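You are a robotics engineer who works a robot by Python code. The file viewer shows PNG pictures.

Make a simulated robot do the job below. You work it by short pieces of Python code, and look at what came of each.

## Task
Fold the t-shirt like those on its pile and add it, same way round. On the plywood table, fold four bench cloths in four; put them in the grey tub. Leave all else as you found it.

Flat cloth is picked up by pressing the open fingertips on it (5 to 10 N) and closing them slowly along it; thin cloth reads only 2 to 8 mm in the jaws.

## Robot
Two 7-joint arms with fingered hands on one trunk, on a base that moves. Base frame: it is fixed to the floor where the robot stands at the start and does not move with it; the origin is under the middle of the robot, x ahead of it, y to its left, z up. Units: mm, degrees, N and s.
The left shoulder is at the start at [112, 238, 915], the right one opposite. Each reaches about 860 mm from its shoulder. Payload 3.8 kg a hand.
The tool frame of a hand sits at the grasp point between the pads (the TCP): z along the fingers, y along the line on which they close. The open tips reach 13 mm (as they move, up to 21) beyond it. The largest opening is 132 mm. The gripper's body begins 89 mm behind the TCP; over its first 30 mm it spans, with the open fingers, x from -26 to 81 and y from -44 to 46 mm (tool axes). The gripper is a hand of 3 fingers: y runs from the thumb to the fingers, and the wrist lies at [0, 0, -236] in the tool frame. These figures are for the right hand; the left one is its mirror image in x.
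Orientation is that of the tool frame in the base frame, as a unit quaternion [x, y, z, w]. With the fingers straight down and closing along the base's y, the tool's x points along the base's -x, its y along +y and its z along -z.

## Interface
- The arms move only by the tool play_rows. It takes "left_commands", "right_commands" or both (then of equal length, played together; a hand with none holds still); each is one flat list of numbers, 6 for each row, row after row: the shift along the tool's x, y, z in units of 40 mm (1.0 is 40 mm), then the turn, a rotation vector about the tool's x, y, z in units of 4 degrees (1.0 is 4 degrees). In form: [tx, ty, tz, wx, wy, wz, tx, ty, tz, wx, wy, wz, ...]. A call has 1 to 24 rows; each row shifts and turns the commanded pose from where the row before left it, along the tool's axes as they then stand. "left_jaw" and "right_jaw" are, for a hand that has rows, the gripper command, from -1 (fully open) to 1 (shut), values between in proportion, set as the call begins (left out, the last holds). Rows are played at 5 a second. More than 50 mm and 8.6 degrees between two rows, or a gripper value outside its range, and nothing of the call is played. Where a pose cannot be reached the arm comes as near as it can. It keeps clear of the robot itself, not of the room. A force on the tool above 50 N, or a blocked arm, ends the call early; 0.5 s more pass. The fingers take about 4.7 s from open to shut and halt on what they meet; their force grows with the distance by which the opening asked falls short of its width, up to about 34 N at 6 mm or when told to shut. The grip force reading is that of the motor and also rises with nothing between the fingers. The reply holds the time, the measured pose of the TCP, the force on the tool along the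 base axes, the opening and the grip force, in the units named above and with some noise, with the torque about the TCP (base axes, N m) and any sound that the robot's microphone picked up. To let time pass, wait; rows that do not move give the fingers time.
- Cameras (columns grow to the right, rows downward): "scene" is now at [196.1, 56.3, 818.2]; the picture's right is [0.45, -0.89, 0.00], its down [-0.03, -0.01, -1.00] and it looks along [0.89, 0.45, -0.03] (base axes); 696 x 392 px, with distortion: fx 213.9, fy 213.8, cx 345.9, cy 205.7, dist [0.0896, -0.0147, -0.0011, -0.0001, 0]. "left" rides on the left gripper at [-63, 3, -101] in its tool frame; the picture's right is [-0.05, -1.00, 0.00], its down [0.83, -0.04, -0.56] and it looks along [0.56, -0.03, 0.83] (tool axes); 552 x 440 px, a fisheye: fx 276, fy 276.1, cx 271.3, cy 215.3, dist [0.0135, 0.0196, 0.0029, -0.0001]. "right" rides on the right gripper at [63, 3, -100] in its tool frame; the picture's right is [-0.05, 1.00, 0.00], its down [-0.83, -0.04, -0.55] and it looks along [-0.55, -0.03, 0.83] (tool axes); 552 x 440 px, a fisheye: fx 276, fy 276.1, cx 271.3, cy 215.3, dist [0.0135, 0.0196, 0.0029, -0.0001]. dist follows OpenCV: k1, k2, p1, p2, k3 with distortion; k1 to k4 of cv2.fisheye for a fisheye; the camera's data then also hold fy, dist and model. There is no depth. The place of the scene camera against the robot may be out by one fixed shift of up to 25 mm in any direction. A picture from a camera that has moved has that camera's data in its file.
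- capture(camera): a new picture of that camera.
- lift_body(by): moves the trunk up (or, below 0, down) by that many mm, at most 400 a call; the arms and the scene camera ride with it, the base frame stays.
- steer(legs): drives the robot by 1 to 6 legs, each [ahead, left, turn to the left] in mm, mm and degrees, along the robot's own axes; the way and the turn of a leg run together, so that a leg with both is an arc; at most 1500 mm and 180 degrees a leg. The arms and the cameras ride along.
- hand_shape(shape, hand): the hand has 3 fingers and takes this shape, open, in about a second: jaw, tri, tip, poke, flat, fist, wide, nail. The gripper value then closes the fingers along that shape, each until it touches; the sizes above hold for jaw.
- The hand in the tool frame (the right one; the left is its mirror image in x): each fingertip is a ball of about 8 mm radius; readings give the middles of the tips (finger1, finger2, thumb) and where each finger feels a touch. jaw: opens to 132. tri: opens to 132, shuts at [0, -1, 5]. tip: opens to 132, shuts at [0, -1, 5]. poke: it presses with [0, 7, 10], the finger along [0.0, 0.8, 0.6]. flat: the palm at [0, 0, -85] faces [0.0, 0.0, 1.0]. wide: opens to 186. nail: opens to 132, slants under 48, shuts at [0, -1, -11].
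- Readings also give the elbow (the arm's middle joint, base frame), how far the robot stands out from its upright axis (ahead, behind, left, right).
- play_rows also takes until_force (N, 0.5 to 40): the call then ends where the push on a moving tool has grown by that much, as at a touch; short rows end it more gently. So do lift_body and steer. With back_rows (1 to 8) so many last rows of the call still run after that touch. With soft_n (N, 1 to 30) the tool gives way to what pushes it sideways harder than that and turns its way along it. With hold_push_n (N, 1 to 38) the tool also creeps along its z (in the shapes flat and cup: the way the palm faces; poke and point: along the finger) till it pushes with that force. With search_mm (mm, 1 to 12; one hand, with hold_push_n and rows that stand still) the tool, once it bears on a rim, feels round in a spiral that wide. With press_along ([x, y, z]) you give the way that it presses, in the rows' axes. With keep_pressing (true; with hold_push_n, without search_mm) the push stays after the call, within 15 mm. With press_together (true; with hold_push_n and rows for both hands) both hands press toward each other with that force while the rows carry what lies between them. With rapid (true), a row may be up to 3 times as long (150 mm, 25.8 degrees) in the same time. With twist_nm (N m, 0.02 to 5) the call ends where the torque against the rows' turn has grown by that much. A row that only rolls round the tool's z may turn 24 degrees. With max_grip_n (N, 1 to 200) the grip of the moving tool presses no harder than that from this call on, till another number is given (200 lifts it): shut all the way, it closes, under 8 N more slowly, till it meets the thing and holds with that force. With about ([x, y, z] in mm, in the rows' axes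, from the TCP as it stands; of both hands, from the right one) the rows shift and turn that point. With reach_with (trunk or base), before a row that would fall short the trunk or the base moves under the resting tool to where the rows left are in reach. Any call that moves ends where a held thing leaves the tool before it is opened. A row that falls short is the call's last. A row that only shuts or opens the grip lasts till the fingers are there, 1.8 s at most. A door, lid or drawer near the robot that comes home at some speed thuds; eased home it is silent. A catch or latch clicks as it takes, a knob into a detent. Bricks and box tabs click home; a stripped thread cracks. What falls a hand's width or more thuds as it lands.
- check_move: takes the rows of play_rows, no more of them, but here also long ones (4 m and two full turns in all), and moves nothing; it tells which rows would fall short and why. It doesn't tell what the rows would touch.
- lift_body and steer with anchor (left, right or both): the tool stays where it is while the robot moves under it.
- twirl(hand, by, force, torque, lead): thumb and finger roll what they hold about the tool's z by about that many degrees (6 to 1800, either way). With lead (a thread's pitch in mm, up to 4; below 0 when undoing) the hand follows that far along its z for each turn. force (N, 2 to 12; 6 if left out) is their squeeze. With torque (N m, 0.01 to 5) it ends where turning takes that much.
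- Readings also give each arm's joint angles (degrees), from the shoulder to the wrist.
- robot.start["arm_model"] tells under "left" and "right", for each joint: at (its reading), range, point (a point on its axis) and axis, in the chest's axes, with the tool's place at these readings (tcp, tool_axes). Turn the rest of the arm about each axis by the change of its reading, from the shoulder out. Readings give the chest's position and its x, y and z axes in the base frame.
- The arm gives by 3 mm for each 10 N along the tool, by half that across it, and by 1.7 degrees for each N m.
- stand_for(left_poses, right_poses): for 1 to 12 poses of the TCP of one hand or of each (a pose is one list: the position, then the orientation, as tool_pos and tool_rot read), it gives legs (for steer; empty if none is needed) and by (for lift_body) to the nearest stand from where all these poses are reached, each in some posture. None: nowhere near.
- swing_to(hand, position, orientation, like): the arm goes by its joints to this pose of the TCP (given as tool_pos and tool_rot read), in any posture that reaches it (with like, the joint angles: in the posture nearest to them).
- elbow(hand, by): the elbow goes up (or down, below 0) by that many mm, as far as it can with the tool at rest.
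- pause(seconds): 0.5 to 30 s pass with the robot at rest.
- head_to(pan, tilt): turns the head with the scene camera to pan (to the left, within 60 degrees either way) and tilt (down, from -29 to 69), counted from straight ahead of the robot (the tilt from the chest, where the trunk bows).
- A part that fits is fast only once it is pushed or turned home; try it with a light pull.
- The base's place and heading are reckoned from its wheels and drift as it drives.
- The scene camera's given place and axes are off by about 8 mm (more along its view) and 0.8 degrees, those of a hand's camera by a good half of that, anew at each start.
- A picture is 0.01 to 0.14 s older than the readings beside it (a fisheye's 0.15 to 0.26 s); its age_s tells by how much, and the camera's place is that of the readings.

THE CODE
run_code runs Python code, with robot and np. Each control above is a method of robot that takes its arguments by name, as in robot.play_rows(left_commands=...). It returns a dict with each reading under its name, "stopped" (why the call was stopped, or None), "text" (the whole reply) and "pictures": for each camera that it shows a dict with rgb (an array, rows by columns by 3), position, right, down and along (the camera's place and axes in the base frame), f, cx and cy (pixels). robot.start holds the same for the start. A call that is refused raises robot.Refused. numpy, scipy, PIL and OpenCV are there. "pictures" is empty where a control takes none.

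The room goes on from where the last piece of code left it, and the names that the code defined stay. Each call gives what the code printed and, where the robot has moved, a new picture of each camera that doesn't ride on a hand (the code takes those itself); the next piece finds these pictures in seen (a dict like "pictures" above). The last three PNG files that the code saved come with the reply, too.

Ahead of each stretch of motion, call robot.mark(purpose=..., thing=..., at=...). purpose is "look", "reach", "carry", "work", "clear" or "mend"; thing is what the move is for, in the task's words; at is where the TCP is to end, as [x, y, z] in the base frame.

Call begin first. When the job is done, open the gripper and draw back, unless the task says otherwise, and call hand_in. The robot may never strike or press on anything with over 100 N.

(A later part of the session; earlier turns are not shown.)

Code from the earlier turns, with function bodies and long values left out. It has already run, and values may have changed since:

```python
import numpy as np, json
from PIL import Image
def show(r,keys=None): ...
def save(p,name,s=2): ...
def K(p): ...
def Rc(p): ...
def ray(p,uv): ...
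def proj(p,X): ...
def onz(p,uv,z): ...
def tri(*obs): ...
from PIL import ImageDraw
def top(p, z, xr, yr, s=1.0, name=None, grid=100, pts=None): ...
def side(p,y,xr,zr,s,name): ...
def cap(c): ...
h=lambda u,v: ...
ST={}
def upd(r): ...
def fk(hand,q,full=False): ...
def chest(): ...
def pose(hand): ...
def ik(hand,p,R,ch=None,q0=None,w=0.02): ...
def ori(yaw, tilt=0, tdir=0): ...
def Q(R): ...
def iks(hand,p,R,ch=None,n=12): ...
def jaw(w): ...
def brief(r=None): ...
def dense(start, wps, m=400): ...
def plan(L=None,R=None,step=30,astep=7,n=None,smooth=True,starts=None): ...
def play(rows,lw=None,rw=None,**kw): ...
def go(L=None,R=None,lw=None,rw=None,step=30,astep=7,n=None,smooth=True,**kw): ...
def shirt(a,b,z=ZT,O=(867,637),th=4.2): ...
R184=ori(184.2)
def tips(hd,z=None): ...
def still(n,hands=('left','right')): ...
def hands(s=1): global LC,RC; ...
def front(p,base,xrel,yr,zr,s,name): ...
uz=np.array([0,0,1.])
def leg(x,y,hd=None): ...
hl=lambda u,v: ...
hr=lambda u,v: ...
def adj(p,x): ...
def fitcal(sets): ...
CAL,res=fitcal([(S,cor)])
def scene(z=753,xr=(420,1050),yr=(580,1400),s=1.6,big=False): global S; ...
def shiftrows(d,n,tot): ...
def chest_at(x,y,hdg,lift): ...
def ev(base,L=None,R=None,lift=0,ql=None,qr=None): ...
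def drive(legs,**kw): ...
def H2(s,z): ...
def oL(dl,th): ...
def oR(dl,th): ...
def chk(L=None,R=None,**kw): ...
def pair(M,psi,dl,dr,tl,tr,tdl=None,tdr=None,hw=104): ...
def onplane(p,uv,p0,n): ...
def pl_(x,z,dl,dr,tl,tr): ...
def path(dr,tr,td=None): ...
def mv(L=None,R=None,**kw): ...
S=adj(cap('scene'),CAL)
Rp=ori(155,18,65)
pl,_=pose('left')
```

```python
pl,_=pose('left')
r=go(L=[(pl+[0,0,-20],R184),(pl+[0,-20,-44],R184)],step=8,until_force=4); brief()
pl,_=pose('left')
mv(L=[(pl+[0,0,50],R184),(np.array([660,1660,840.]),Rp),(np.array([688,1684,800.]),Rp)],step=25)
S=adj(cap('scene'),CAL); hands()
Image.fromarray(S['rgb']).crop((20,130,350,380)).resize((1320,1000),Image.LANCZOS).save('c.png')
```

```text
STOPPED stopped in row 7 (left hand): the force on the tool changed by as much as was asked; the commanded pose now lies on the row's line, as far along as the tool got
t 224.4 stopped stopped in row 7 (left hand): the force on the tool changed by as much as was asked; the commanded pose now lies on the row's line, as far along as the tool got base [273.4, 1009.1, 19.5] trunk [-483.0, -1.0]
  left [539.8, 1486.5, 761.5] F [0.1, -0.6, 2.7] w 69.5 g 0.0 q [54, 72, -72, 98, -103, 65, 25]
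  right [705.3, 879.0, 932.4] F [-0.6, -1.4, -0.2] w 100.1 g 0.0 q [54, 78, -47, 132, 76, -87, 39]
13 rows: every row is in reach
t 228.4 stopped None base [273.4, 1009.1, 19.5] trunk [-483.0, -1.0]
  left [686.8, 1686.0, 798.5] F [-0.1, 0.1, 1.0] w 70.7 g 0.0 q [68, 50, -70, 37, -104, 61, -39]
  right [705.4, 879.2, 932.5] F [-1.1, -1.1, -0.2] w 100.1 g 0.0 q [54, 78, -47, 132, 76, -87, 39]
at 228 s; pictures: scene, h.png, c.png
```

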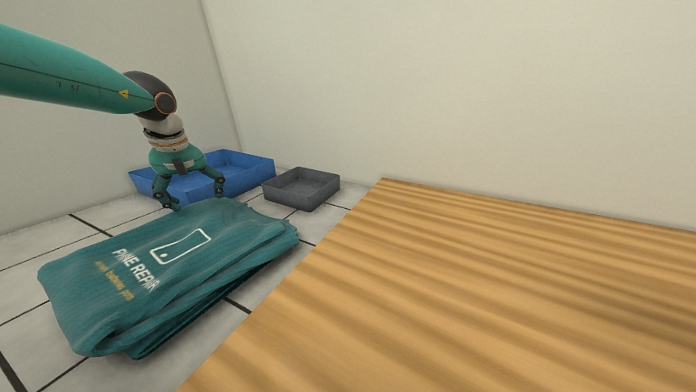

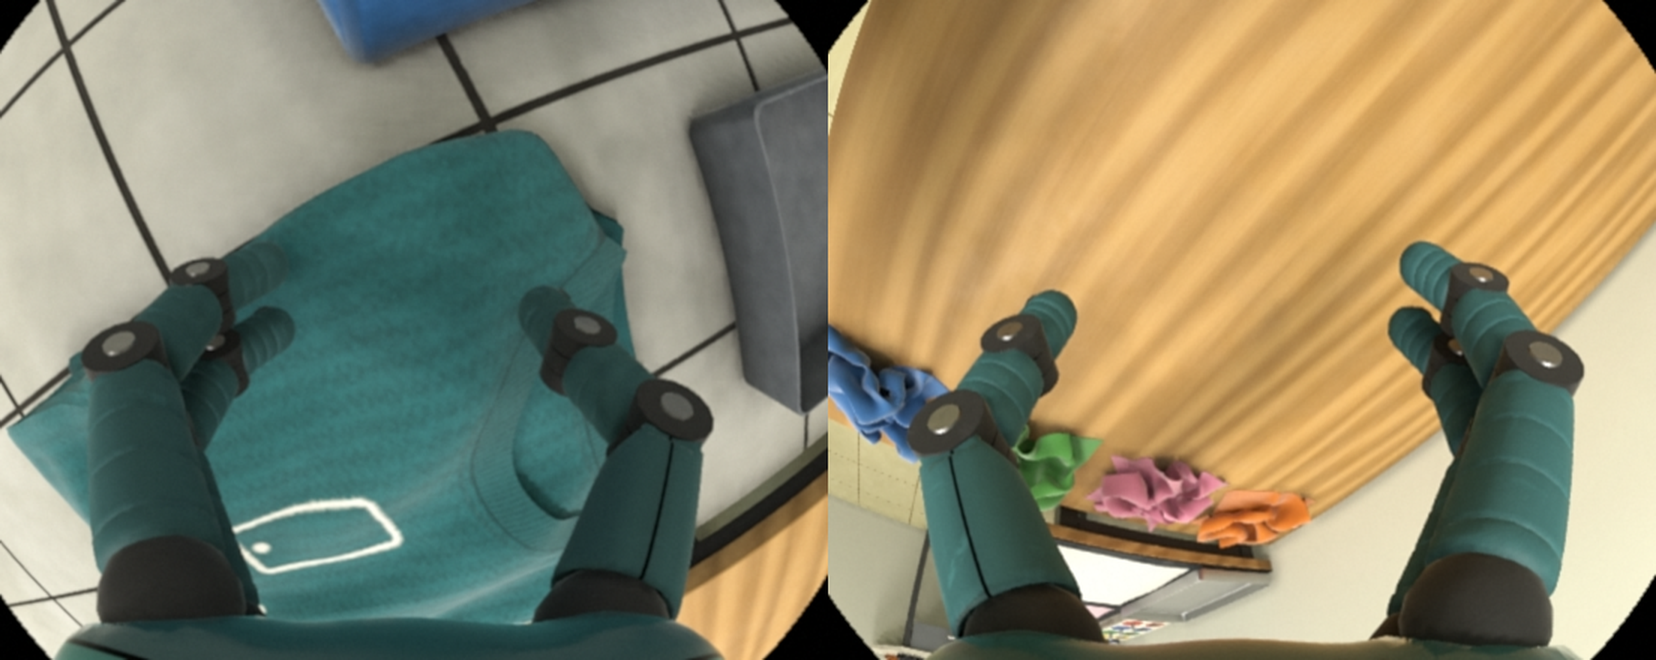

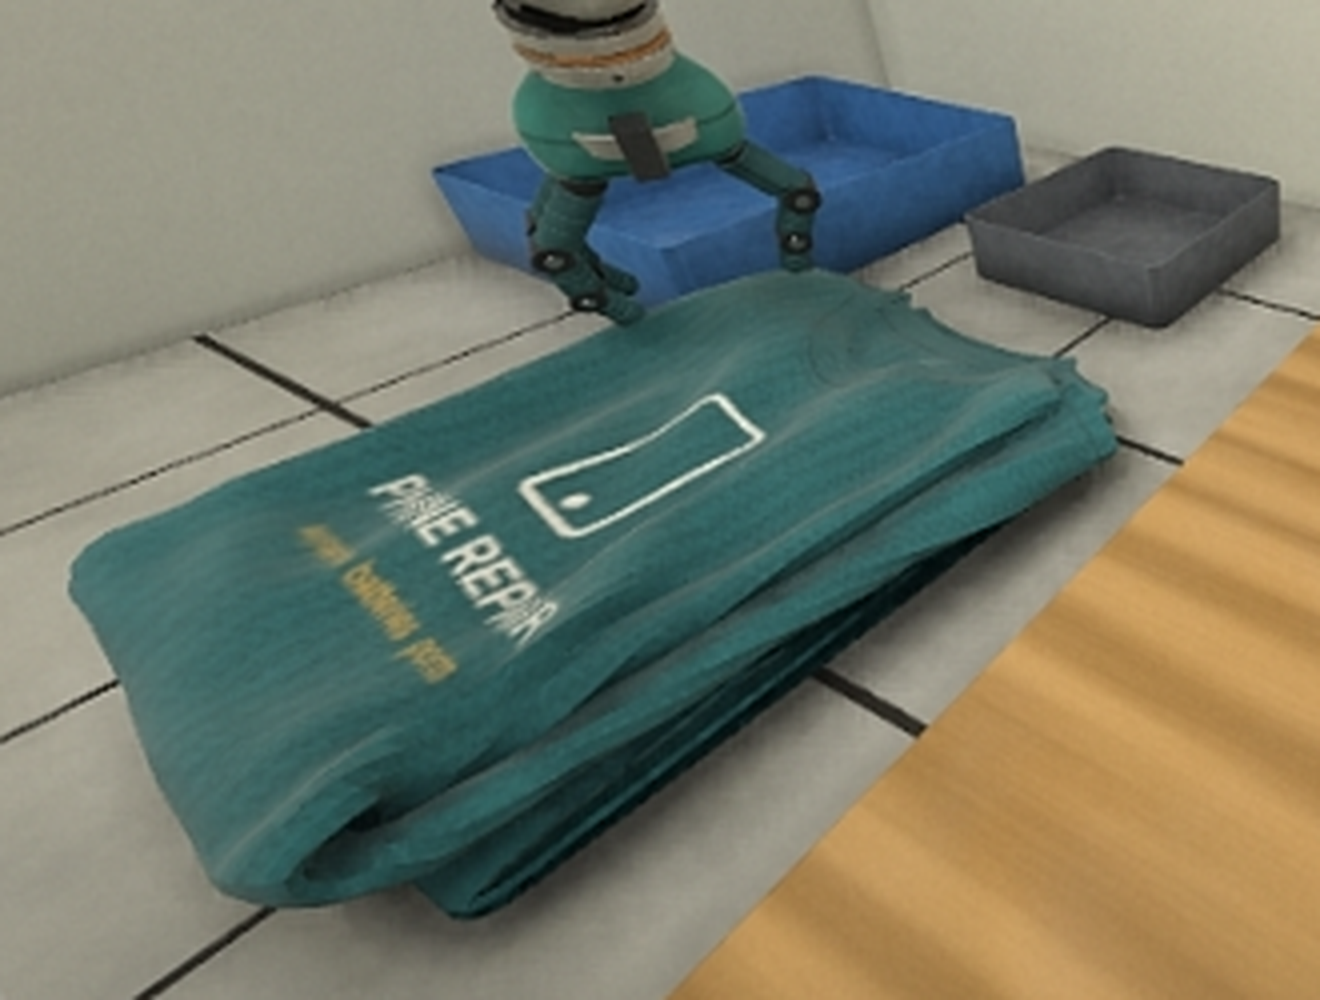

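```python
pl,_=pose('left')
r=go(L=[(pl+[3,0,-18],Rp),(pl+[10,0,-44],Rp)],step=8,until_force=4); brief()
pl,_=pose('left')
robot.mark(purpose='clear',thing='t-shirt',at=[610,1600,960])
mv(L=[(pl+[0,-5,50],Rp),(np.array([610,1620,960.]),ori(184,10,60))],step=28,lw=110)
S=adj(cap('scene'),CAL); hands()
Image.fromarray(S['rgb']).crop((20,130,350,380)).resize((1320,1000),Image.LANCZOS).save('c.png'); top(LC,755,(400,900),(1350,1800),2,'t.png',grid=50)
```

```text
STOPPED stopped in row 6 (left hand): the force on the tool changed by as much as was asked; the commanded pose now lies on the row's line, as far along as the tool got
t 230.8 stopped stopped in row 6 (left hand): the force on the tool changed by as much as was asked; the commanded pose now lies on the row's line, as far along as the tool got base [273.4, 1009.2, 19.5] trunk [-483.0, -1.0]
  left [694.3, 1687.0, 767.4] F [-0.7, -0.2, 1.8] w 70.8 g 0.0 q [69, 39, -68, 17, -102, 57, -50]
  right [705.2, 879.2, 932.7] F [-1.1, -1.2, -0.1] w 100.1 g 0.0 q [54, 78, -47, 132, 76, -87, 39]
9 rows: every row is in reach
t 233.2 stopped None base [273.4, 1009.1, 19.5] trunk [-483.0, -1.0]
  left [609.6, 1620.0, 960.1] F [-0.1, 0.2, 0.9] w 109.8 g 0.1 q [72, 78, -64, 82, -95, 82, 6]
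  right [705.7, 879.3, 932.3] F [-0.7, -1.1, -0.2] w 100.1 g 0.1 q [54, 78, -47, 132, 76, -87, 39]
at 233 s; pictures: scene, h.png, c.png, t.png
```

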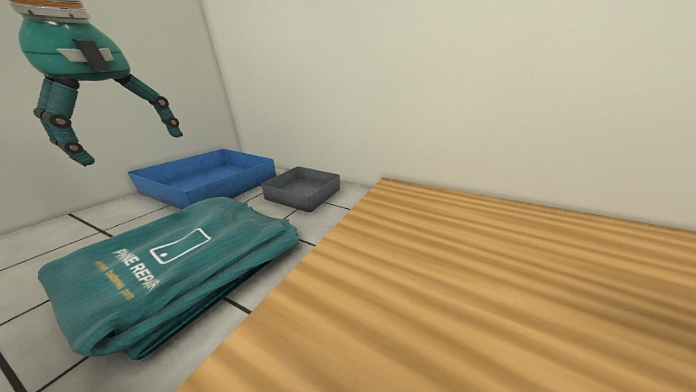

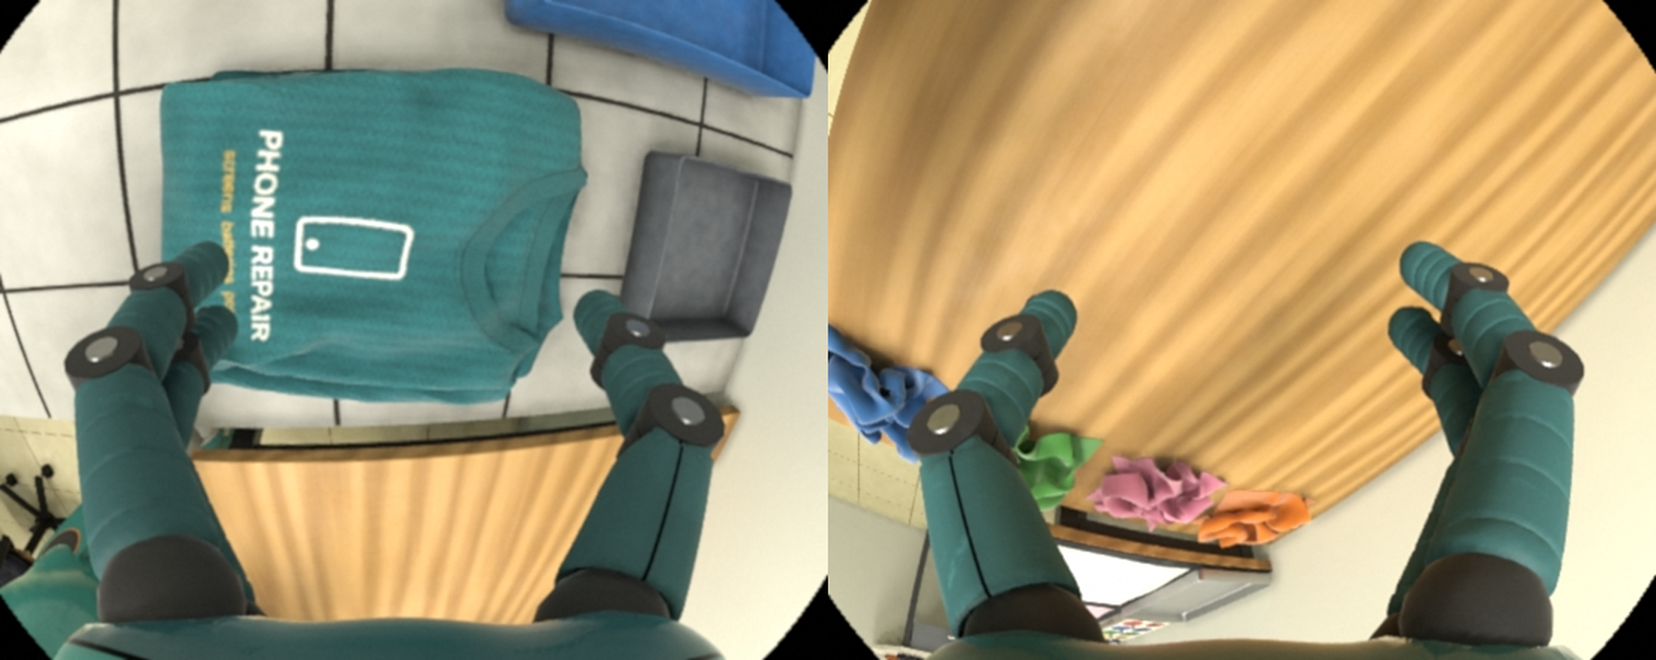

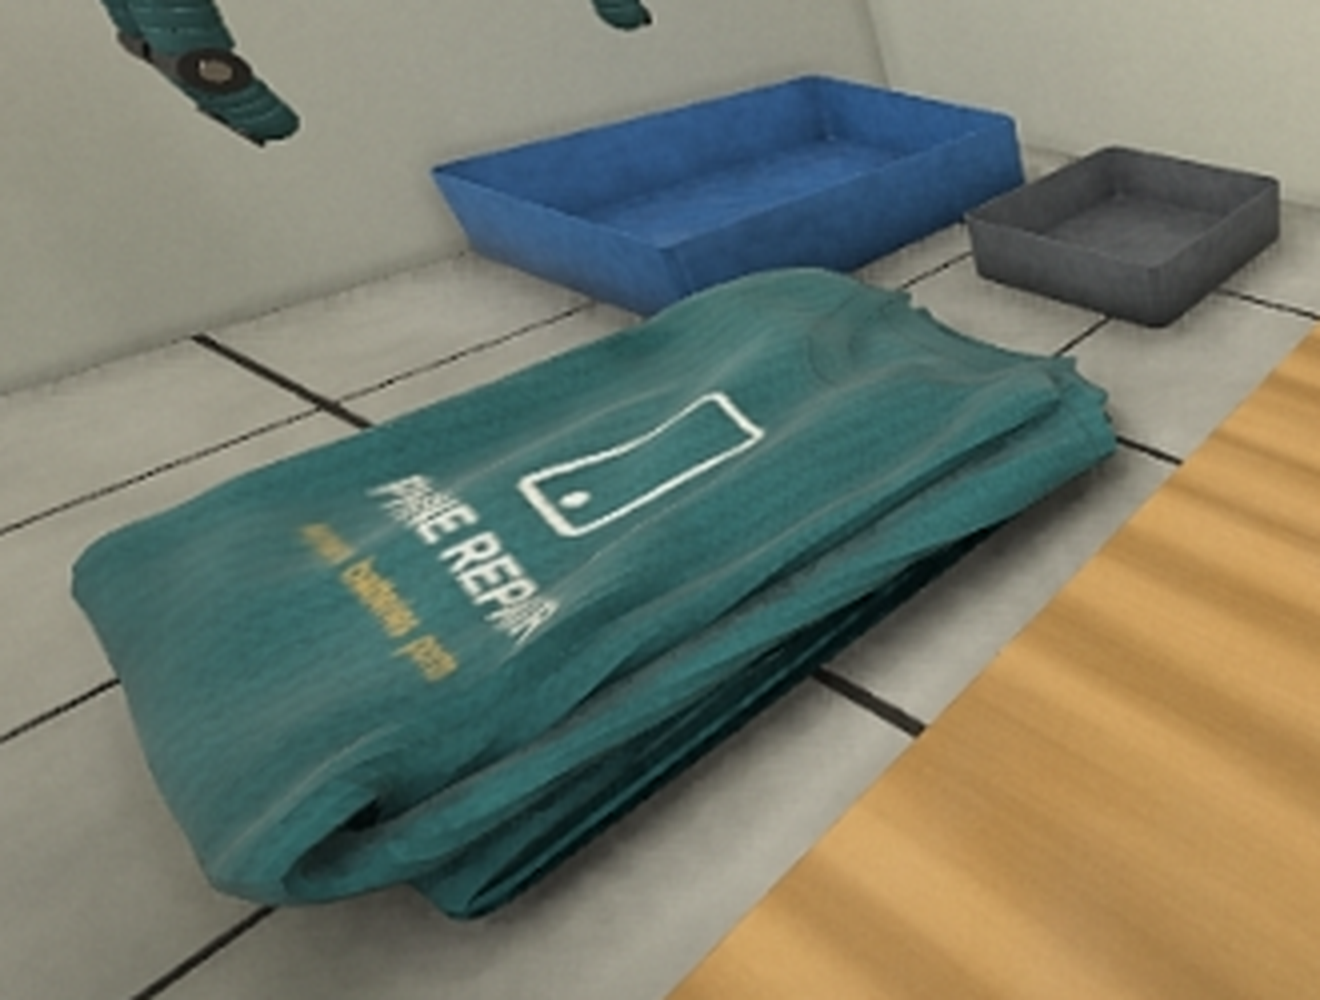

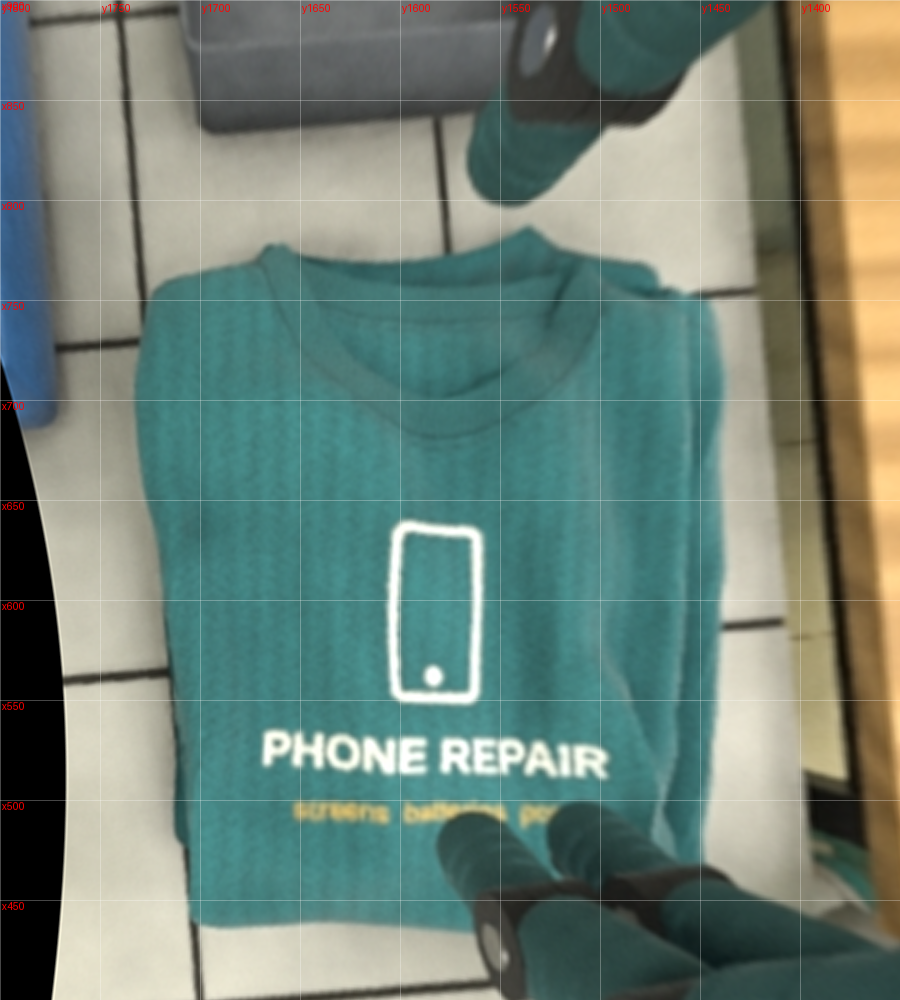

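```python
for nm,a,b in (('NL',(966/4+20,217/4+130),(698,158)),('FL',(1110/4+20,148/4+130),(792,183)),('FR',(1279/4+20,179/4+130),(749,338))):
    print(nm,tri((S,a),(LC,hl(*b))))
print('NR',onz(S,(1147/4+20,268/4+130),745))
STUB=S
robot.mark(purpose='reach',thing='blue bench cloth',at=[520,560,770])
mv(L=[(np.array([640,1330,980.]),ori(200,0,0))],step=40,lw=40)
drive([leg(235,640,4)])
r=upd(robot.head_to(pan=-15,tilt=50))
scene(z=765,xr=(420,1280),yr=(330,900),s=1.3,big=True); hands()
```

```text
NL (array([ 896. , 1709.8,  751.3]), [array([ 0.7, -1. ]), array([-2.6, -1.2])])
FL (array([1084.3, 1726.2,  745.4]), [array([-0.4,  0.9]), array([2.1, 1.1])])
FR (array([1094.8, 1524.6,  750.8]), [array([-0.4,  1. ]), array([1.6, 1.1])])
NR [[ 906.33725747 1523.41930664  745.        ]]
8 rows: every row is in reach
t 235.9 stopped None base [273.4, 1009.1, 19.5] trunk [-483.0, -1.0]
  left [639.9, 1330.2, 980.7] F [-0.3, 0.3, 1.0] w 39.4 g 0.1 q [82, 57, -64, 102, -89, 94, 62]
  right [705.3, 879.3, 932.6] F [-0.6, -1.0, -0.4] w 100.1 g 0.3 q [54, 78, -47, 132, 76, -87, 39]
t 239.9 stopped None base [230.5, 638.3, 3.7] trunk [-483.0, -1.0]
  left [673.2, 845.7, 981.6] F [-0.4, 0.1, 1.0] w 39.4 g 0.2 q [82, 58, -64, 102, -89, 94, 62]
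  right [613.0, 393.8, 932.7] F [-1.0, -0.6, -0.3] w 100.1 g 0.0 q [54, 78, -47, 132, 76, -87, 39]
at 241 s; pictures: scene, s.png, t.png, h.png
```

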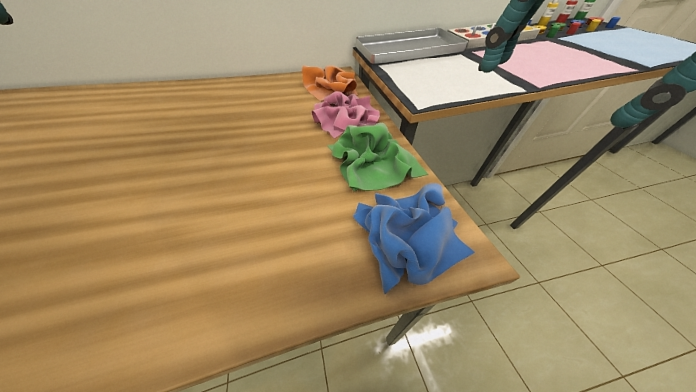

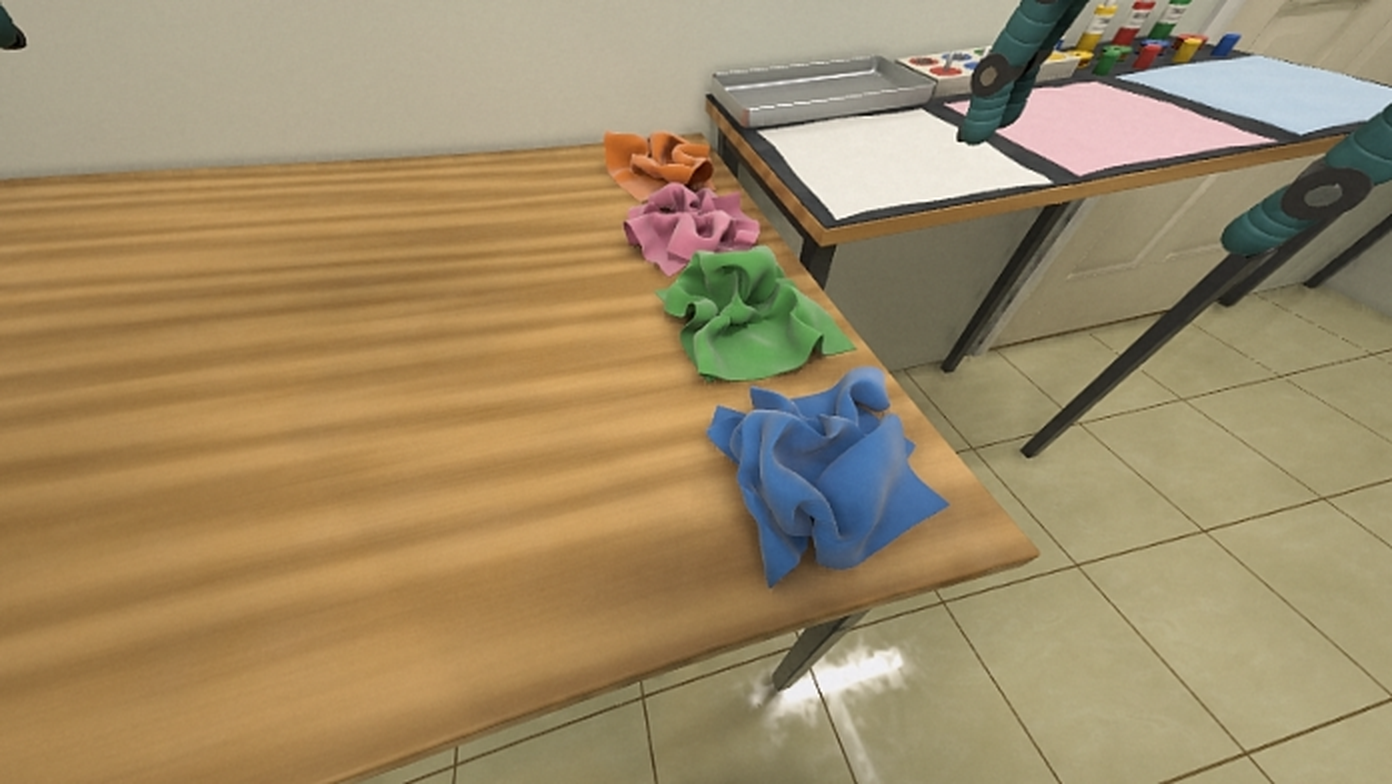

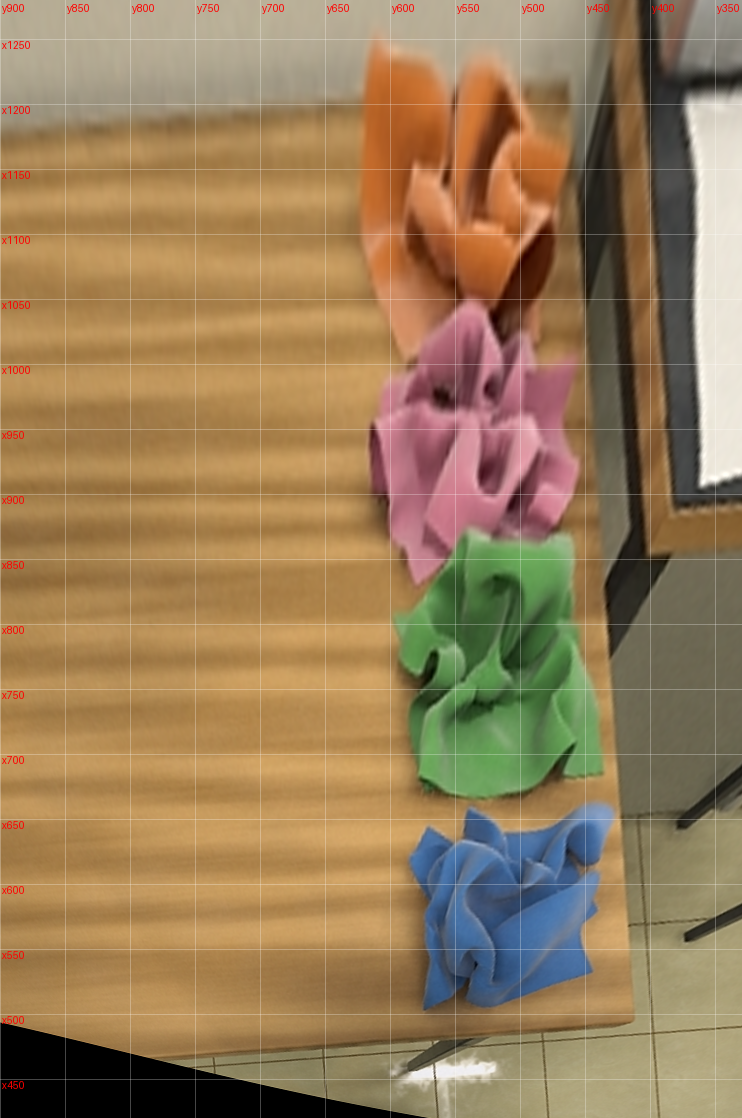

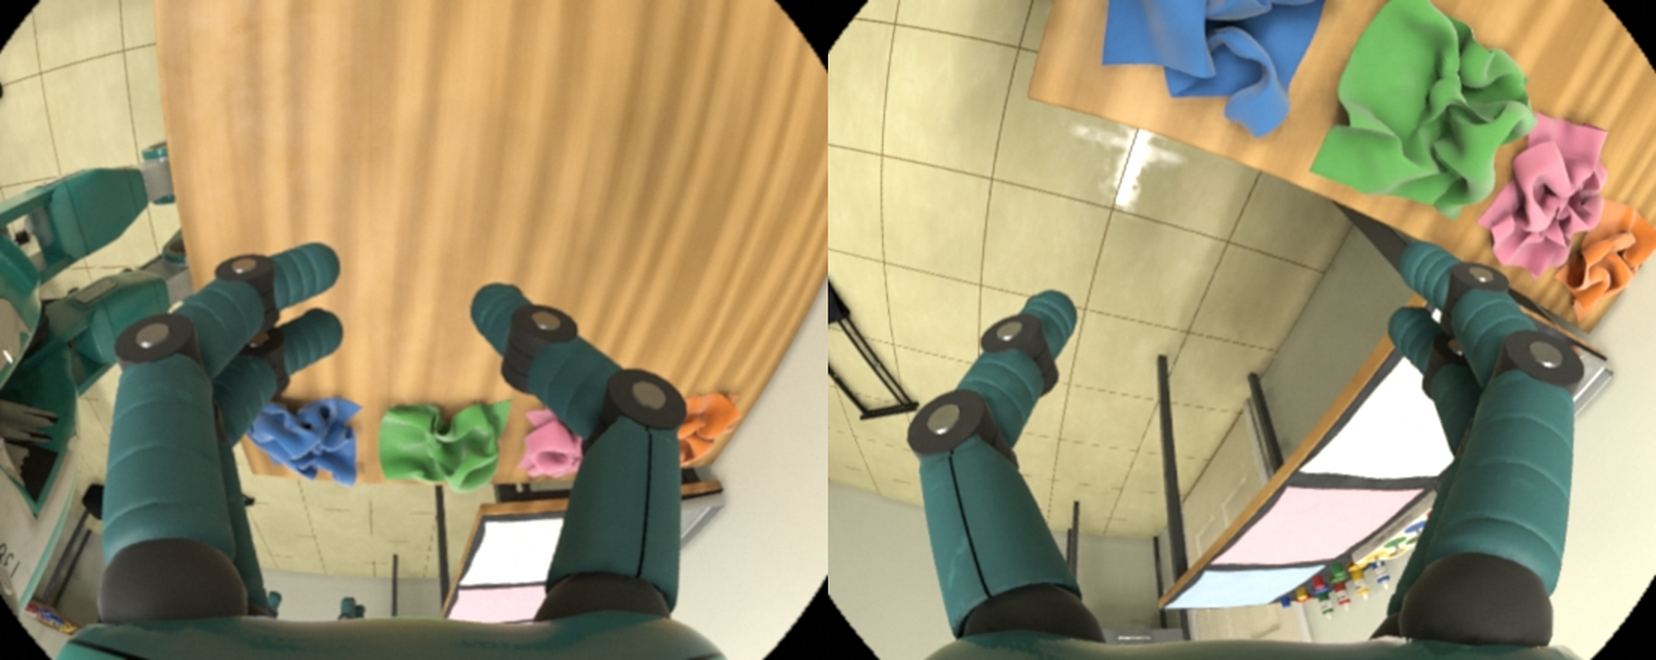

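```python
drive([leg(175,520,4)])
RLc=ori(184,8,-86); RRc=ori(190,8,100)
mv([(np.array([520,585,870.]),RLc)],[(np.array([540,425,870.]),RRc)],lw=26,rw=26,step=35,astep=8)
LC=cap('left'); RC=cap('right'); S=adj(cap('scene'),CAL)
def two(p1,p2,z,xr,yr,s,name='t.png',pts=None):
    top(p1,z,xr,yr,s,'/tmp/a.png',grid=50,pts=pts); top(p2,z,xr,yr,s,'/tmp/b.png',grid=50,pts=pts)
    a,b=Image.open('/tmp/a.png'),Image.open('/tmp/b.png'); I=Image.new('RGB',(a.width*2,a.height)); I.paste(a,(0,0)); I.paste(b,(a.width,0)); I.save(name)
two(LC,RC,755,(470,690),(390,630),3,pts=np.r_[tips('left'),tips('right')])
```

```text
t 243.3 stopped None base [177.0, 522.3, 4.0] trunk [-483.0, -1.0]
  left [615.9, 727.3, 981.6] F [-0.3, 0.1, 0.9] w 39.4 g 0.1 q [82, 58, -64, 102, -89, 94, 62]
  right [557.1, 275.3, 932.8] F [-0.9, -0.4, -0.2] w 100.1 g 0.0 q [54, 78, -47, 132, 76, -87, 39]
20 rows: every row is in reach
t 248.3 stopped None base [176.9, 522.1, 4.0] trunk [-483.0, -1.0]
  left [519.8, 585.3, 873.4] F [-0.4, 0.4, 0.8] w 25.6 g 0.0 q [72, 43, -70, 117, -106, 82, 88]
  right [539.5, 424.9, 873.1] F [-1.1, -0.6, -0.3] w 25.8 g 0.1 q [66, 55, -66, 121, 78, -81, -108]
at 248 s; pictures: scene, a.png, b.png, t.png
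```

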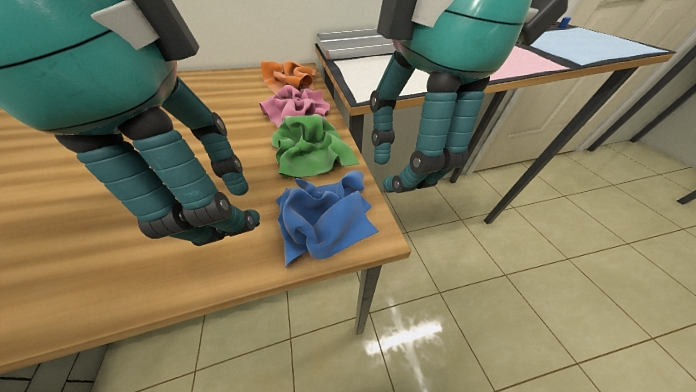

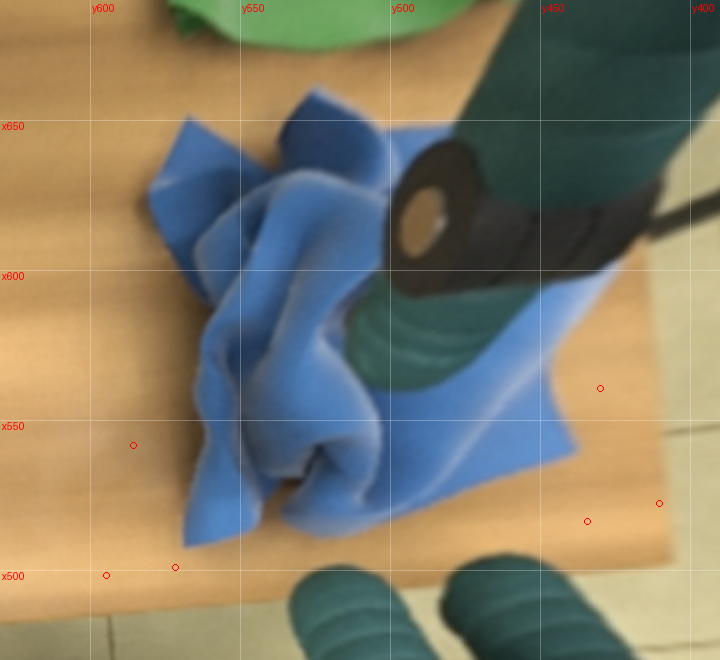

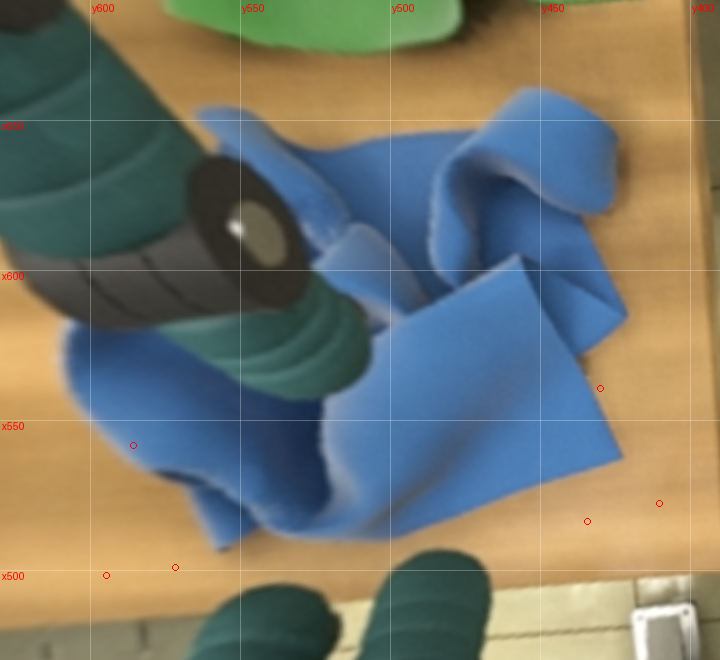

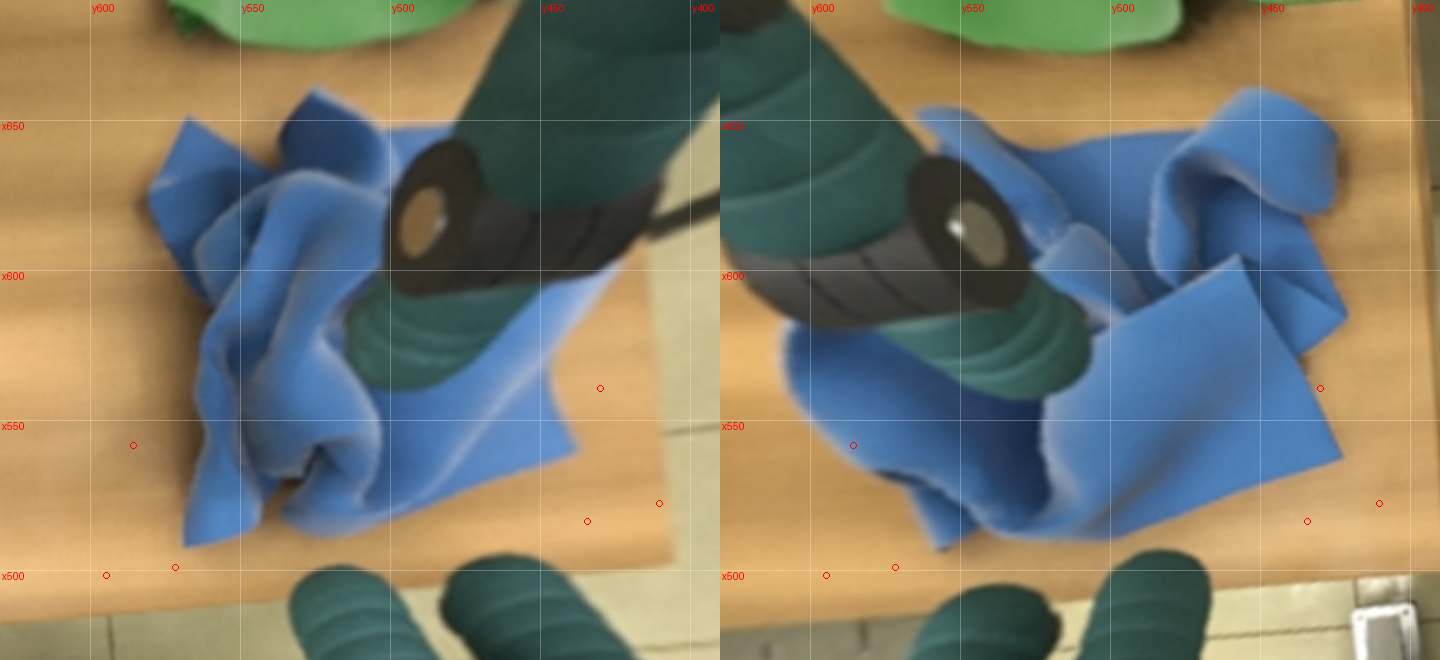

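```python
def topI(p,z,xr,yr,s,pts=None,grid=50):
    I=Image.fromarray(top(p,z,xr,yr,s)); D=ImageDraw.Draw(I,'RGBA')
    for x in range(int(np.ceil(xr[0]/grid))*grid,int(xr[1])+1,grid):
        D.line([(0,(xr[1]-x)*s),(I.width,(xr[1]-x)*s)],fill=(255,255,255,60)); D.text((2,(xr[1]-x)*s),f'x{x}',fill=(255,0,0,255))
    for y in range(int(np.ceil(yr[0]/grid))*grid,int(yr[1])+1,grid):
        D.line([((yr[1]-y)*s,0),((yr[1]-y)*s,I.height)],fill=(255,255,255,60)); D.text(((yr[1]-y)*s+2,2),f'y{y}',fill=(255,0,0,255))
    for q in (pts if pts is not None else []):
        u,v=(yr[1]-q[1])*s,(xr[1]-q[0])*s; D.ellipse([u-3,v-3,u+3,v+3],outline=(255,0,0,255))
    return I
def row(ims,name='t.png'):
    I=Image.new('RGB',(sum(i.width for i in ims),max(i.height for i in ims))); x=0
    for i in ims: I.paste(i,(x,0)); x+=i.width
    I.save(name)
def look():
    global LC,RC,S
    LC=cap('left'); RC=cap('right'); S=adj(cap('scene'),CAL)
def raw(p,s=1.0): 
    im=Image.fromarray(p['rgb']); return im.resize((int(im.width*s),int(im.height*s)),Image.LANCZOS)
def hands(s=1.0): look(); row([raw(LC,s),raw(RC,s)],'h.png')
def pinch(hs,f=6,n=7,shift=None):
    r=play(still(5,hs),hold_push_n=f)
    print('touch',[(k,ST[k+'_tool_pos'][2],ST[k+'_force'][2]) for k in hs])
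    rows=still(n,hs) if shift is None else shiftrows(shift,n-2,n)
    r=play(rows,lw=0 if 'left' in hs else None,rw=0 if 'right' in hs else None,hold_push_n=f); brief()
RRc=ori(200,8,110)
gl=np.array([522,560,767.]); gr=np.array([549,453,767.])
mv([(gl+[0,8,45],RLc),(gl,RLc)],[(gr+[0,-8,45],RRc),(gr,RRc)],step=18)
hands(1.2)
```

```text
7 rows: every row is in reach
t 250.8 stopped None base [176.9, 522.1, 4.0] trunk [-483.0, -1.0]
  left [521.5, 560.2, 767.4] F [-0.2, 0.4, 0.8] w 25.7 g 0.2 q [64, 34, -77, 105, -117, 75, 84]
  right [547.9, 453.4, 767.2] F [-1.1, -0.7, 0.2] w 25.9 g 0.1 q [61, 44, -74, 106, 69, -74, -122]
at 251 s; pictures: scene, h.png
```

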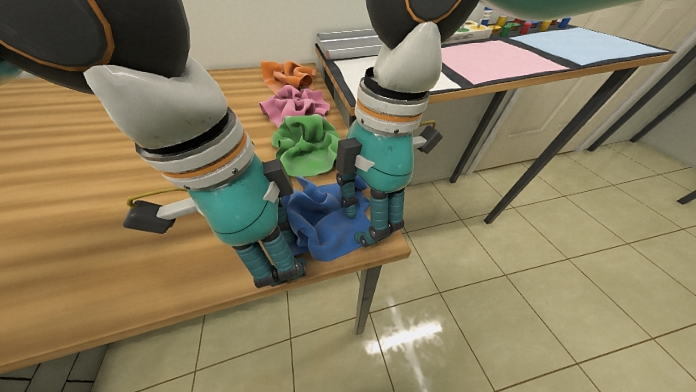

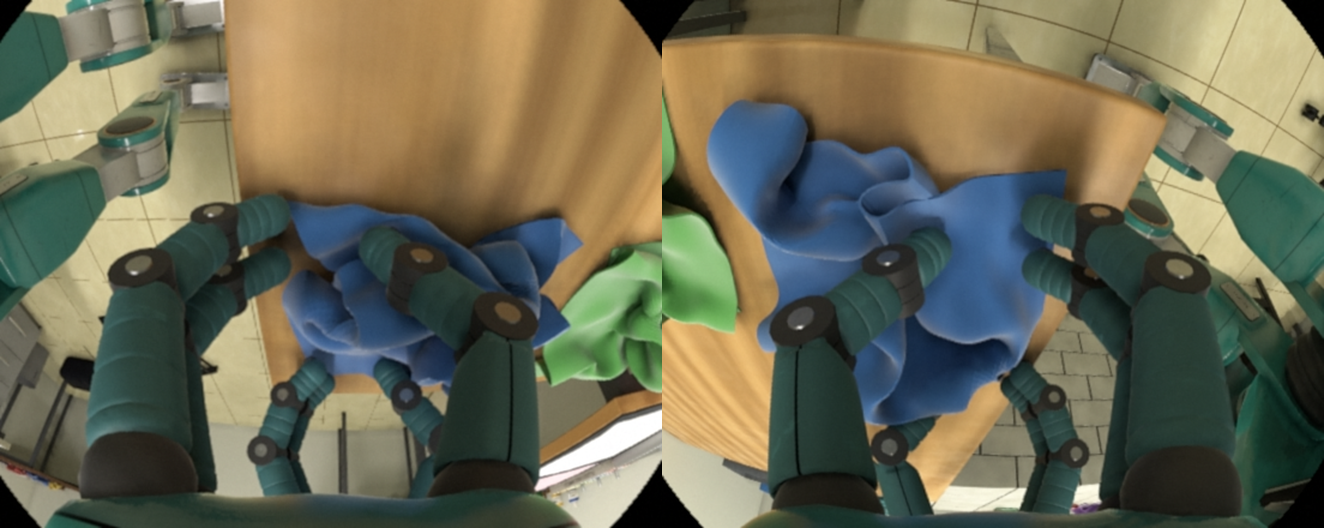

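```python
pinch(('left','right'))
pl,_=pose('left'); pr,_=pose('right')
robot.mark(purpose='work',thing='blue bench cloth',at=[540,500,1000])
RL0=ori(184); RR0=ori(184)
mv([(pl+[0,15,50],RLc),(np.array([540,660,900.]),RL0)],[(pr+[0,5,50],RRc),(np.array([550,490,900.]),RR0)],step=18)
hands(1.0)
```

```text
touch [('left', 763.5, 4.7), ('right', 764.1, 7.0)]
t 255.9 stopped None base [176.9, 522.1, 4.0] trunk [-483.0, -1.0]
  left [520.7, 559.3, 763.6] F [-0.2, 0.5, 6.1] w 0.0 g 34.0 q [64, 33, -78, 105, -117, 75, 84]
  right [547.7, 454.1, 763.7] F [-1.6, -2.1, 6.6] w 0.0 g 33.7 q [61, 44, -74, 106, 68, -73, -122]
  left_touch [[-16.4, 2.9, 13.5], None, None]
10 rows: every row is in reach
t 259.0 stopped None base [176.9, 522.1, 4.0] trunk [-483.0, -1.0]
  left [541.6, 660.1, 896.9] F [-0.2, 0.2, 0.8] w 0.0 g 15.7 q [74, 50, -68, 116, -100, 89, 80]
  right [550.8, 490.0, 897.3] F [-0.9, -0.8, -0.2] w 0.0 g 33.9 q [76, 39, -68, 111, 78, -92, -95]
  left_touch [[-16.4, 2.9, 13.5], None, None]
at 259 s; pictures: scene, h.png
```

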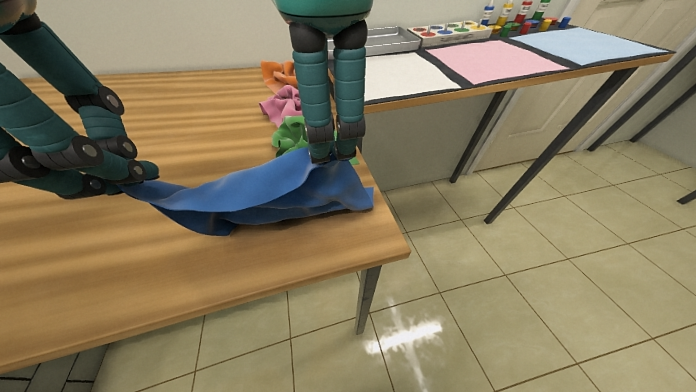

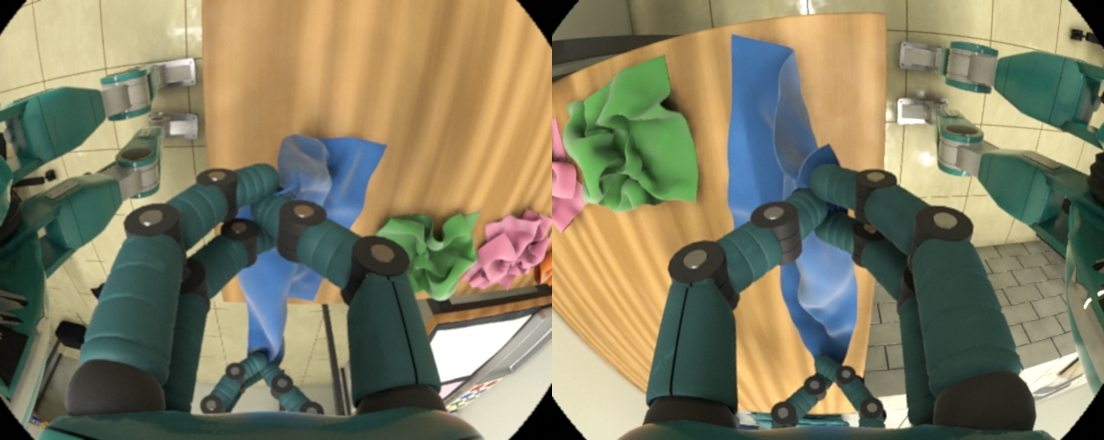

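```python
mv([(np.array([600,665,1030.]),ori(184,15,4))],[(np.array([614,470,1030.]),ori(184,15,4))],step=20)
drive([leg(165,880,4)])
r=upd(robot.head_to(pan=0,tilt=40))
hands(1.0)
```

```text
8 rows: every row is in reach
t 261.1 stopped None base [176.9, 522.1, 4.0] trunk [-483.0, -1.0]
  left [600.3, 663.7, 1030.6] F [0.8, -4.0, 0.8] w 0.0 g 32.4 q [87, 54, -61, 117, -98, 94, 80]
  right [613.8, 470.4, 1031.0] F [-1.8, 3.3, -0.7] w 0.0 g 33.8 q [88, 47, -60, 114, 80, -98, -97]
  left_touch [[-16.4, 2.9, 13.5], None, None]
t 265.2 stopped None base [162.3, 881.9, 4.5] trunk [-483.0, -2.0]
  left [585.3, 1034.0, 1029.9] F [0.2, -2.3, 1.0] w 0.0 g 34.5 q [87, 54, -61, 117, -98, 94, 80]
  right [600.5, 839.4, 1030.4] F [-1.3, 1.4, -0.6] w 0.0 g 33.8 q [88, 47, -60, 114, 80, -98, -97]
  left_touch [[-16.4, 2.9, 13.5], None, None]
at 267 s; pictures: scene, h.png
```

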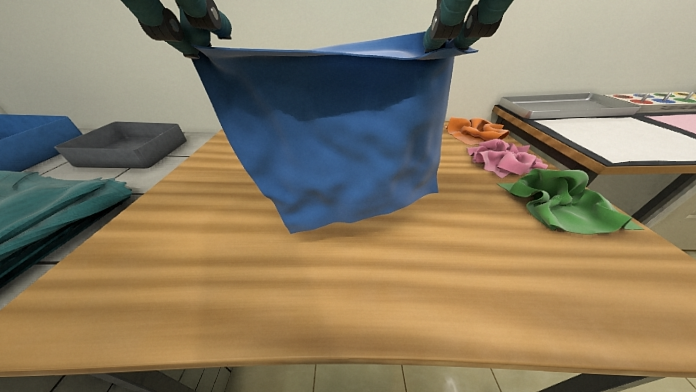

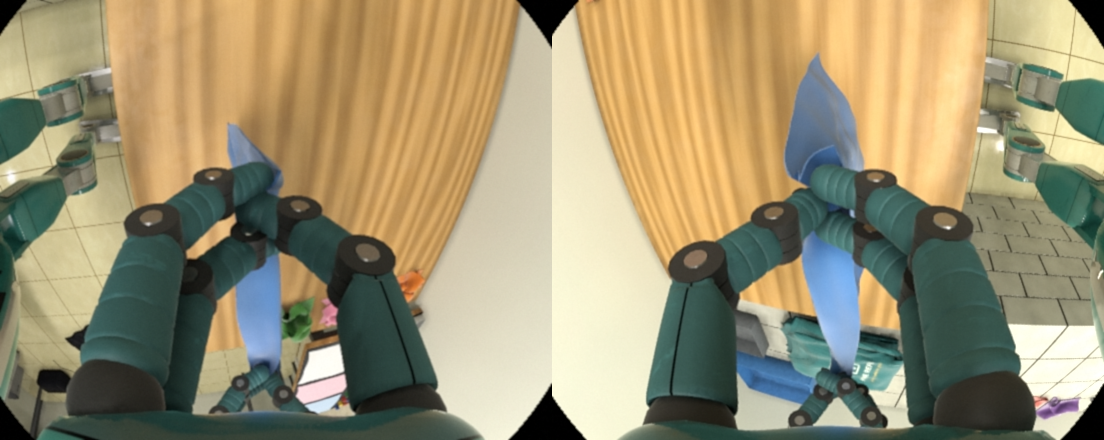

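```python
A=tri((S,(291,233)),(LC,(229,123))); B=tri((S,(438,192)),(RC,(819-552,53))); print(A,B,np.linalg.norm(A[0]-B[0]))
print(np.linalg.norm(A[0]-pose('left')[0]),np.linalg.norm(B[0]-pose('right')[0]))
print(tri((S,(478,51)),(RC,(808-552,146))))
Image.fromarray(S['rgb']).crop((150,0,520,260)).resize((1110,780),Image.LANCZOS).save('c.png')
```

```text
(array([ 597.1, 1010.3,  787.1]), [array([ 1.3, -1. ]), array([-1.2, -1.6])]) (array([659.7, 782.9, 832.3]), [array([-0.1, -0. ]), array([ 0. , -0.1])]) 240.15111908962652
244.39731995257227 214.8697512447948
(array([ 610.3,  816.4, 1015.9]), [array([-2.5, -1.8]), array([ 2.9, -5.2])])
at 267 s; pictures: c.png
```

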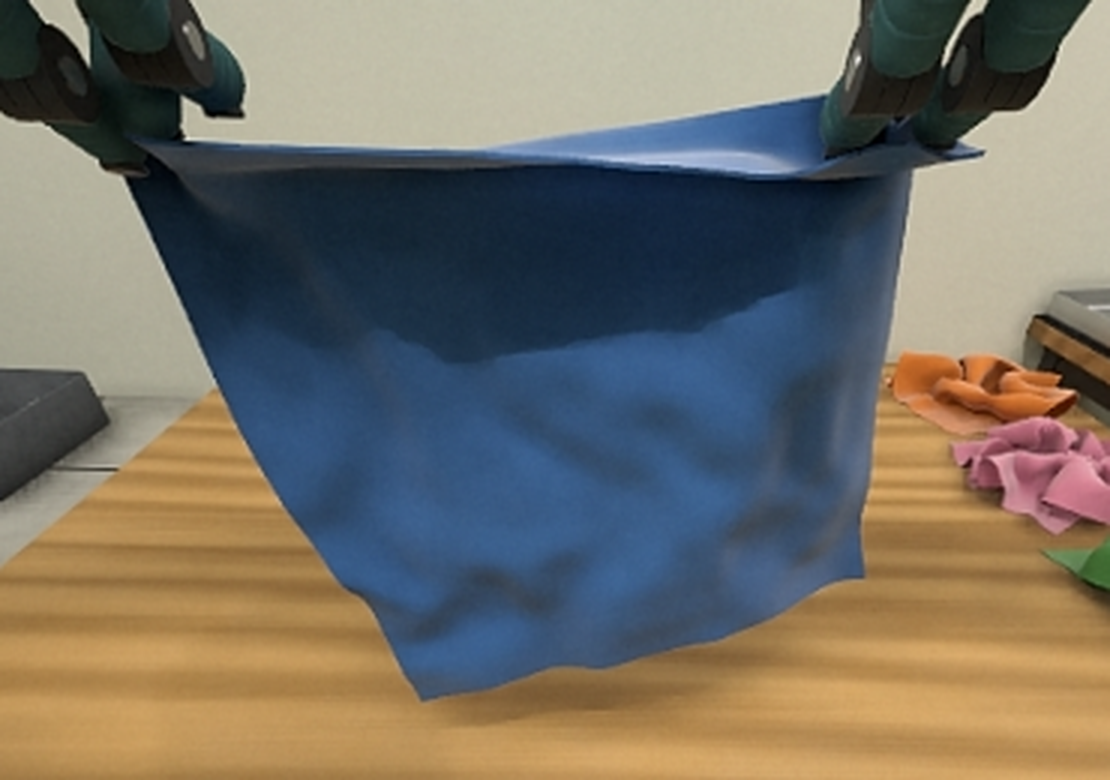

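```python
ua=np.array([np.cos(np.radians(4)),np.sin(np.radians(4)),0]); ub=np.array([-ua[1],ua[0],0])
def P(a,b,z,O=(0,0)): return np.array([O[0],O[1],0])+a*ua+b*ub+z*uz
O=(600,940)
def two_(al,zl,ar,zr,t,d=190):
    hw=np.sqrt(d*d-(al-ar)**2-(zl-zr)**2)/2
    return (P(al,hw,zl,O),ori(184,t,4)),(P(ar,-hw,zr,O),ori(184,t,4))
W=[two_(165,1025,160,990,15),two_(140,985,135,950,10),two_(60,925,62,893,5),two_(-50,832,-32,803,0)]
mv([w[0] for w in W],[w[1] for w in W],step=16)
look(); row([topI(S,750,(480,850),(750,1130),2),raw(LC),])
```

```text
30 rows: every row is in reach
t 275.2 stopped None base [162.2, 882.2, 4.5] trunk [-483.0, -2.0]
  left [544.4, 1029.9, 836.1] F [0.0, -0.4, 0.6] w 0.0 g 15.6 q [69, 47, -72, 109, -107, 84, 75]
  right [574.8, 843.8, 806.9] F [-1.3, -0.3, -0.3] w 0.0 g 33.4 q [68, 37, -72, 99, 69, -84, -104]
  left_touch [[-16.4, 2.9, 13.5], None, None]
at 275 s; pictures: scene, t.png
```

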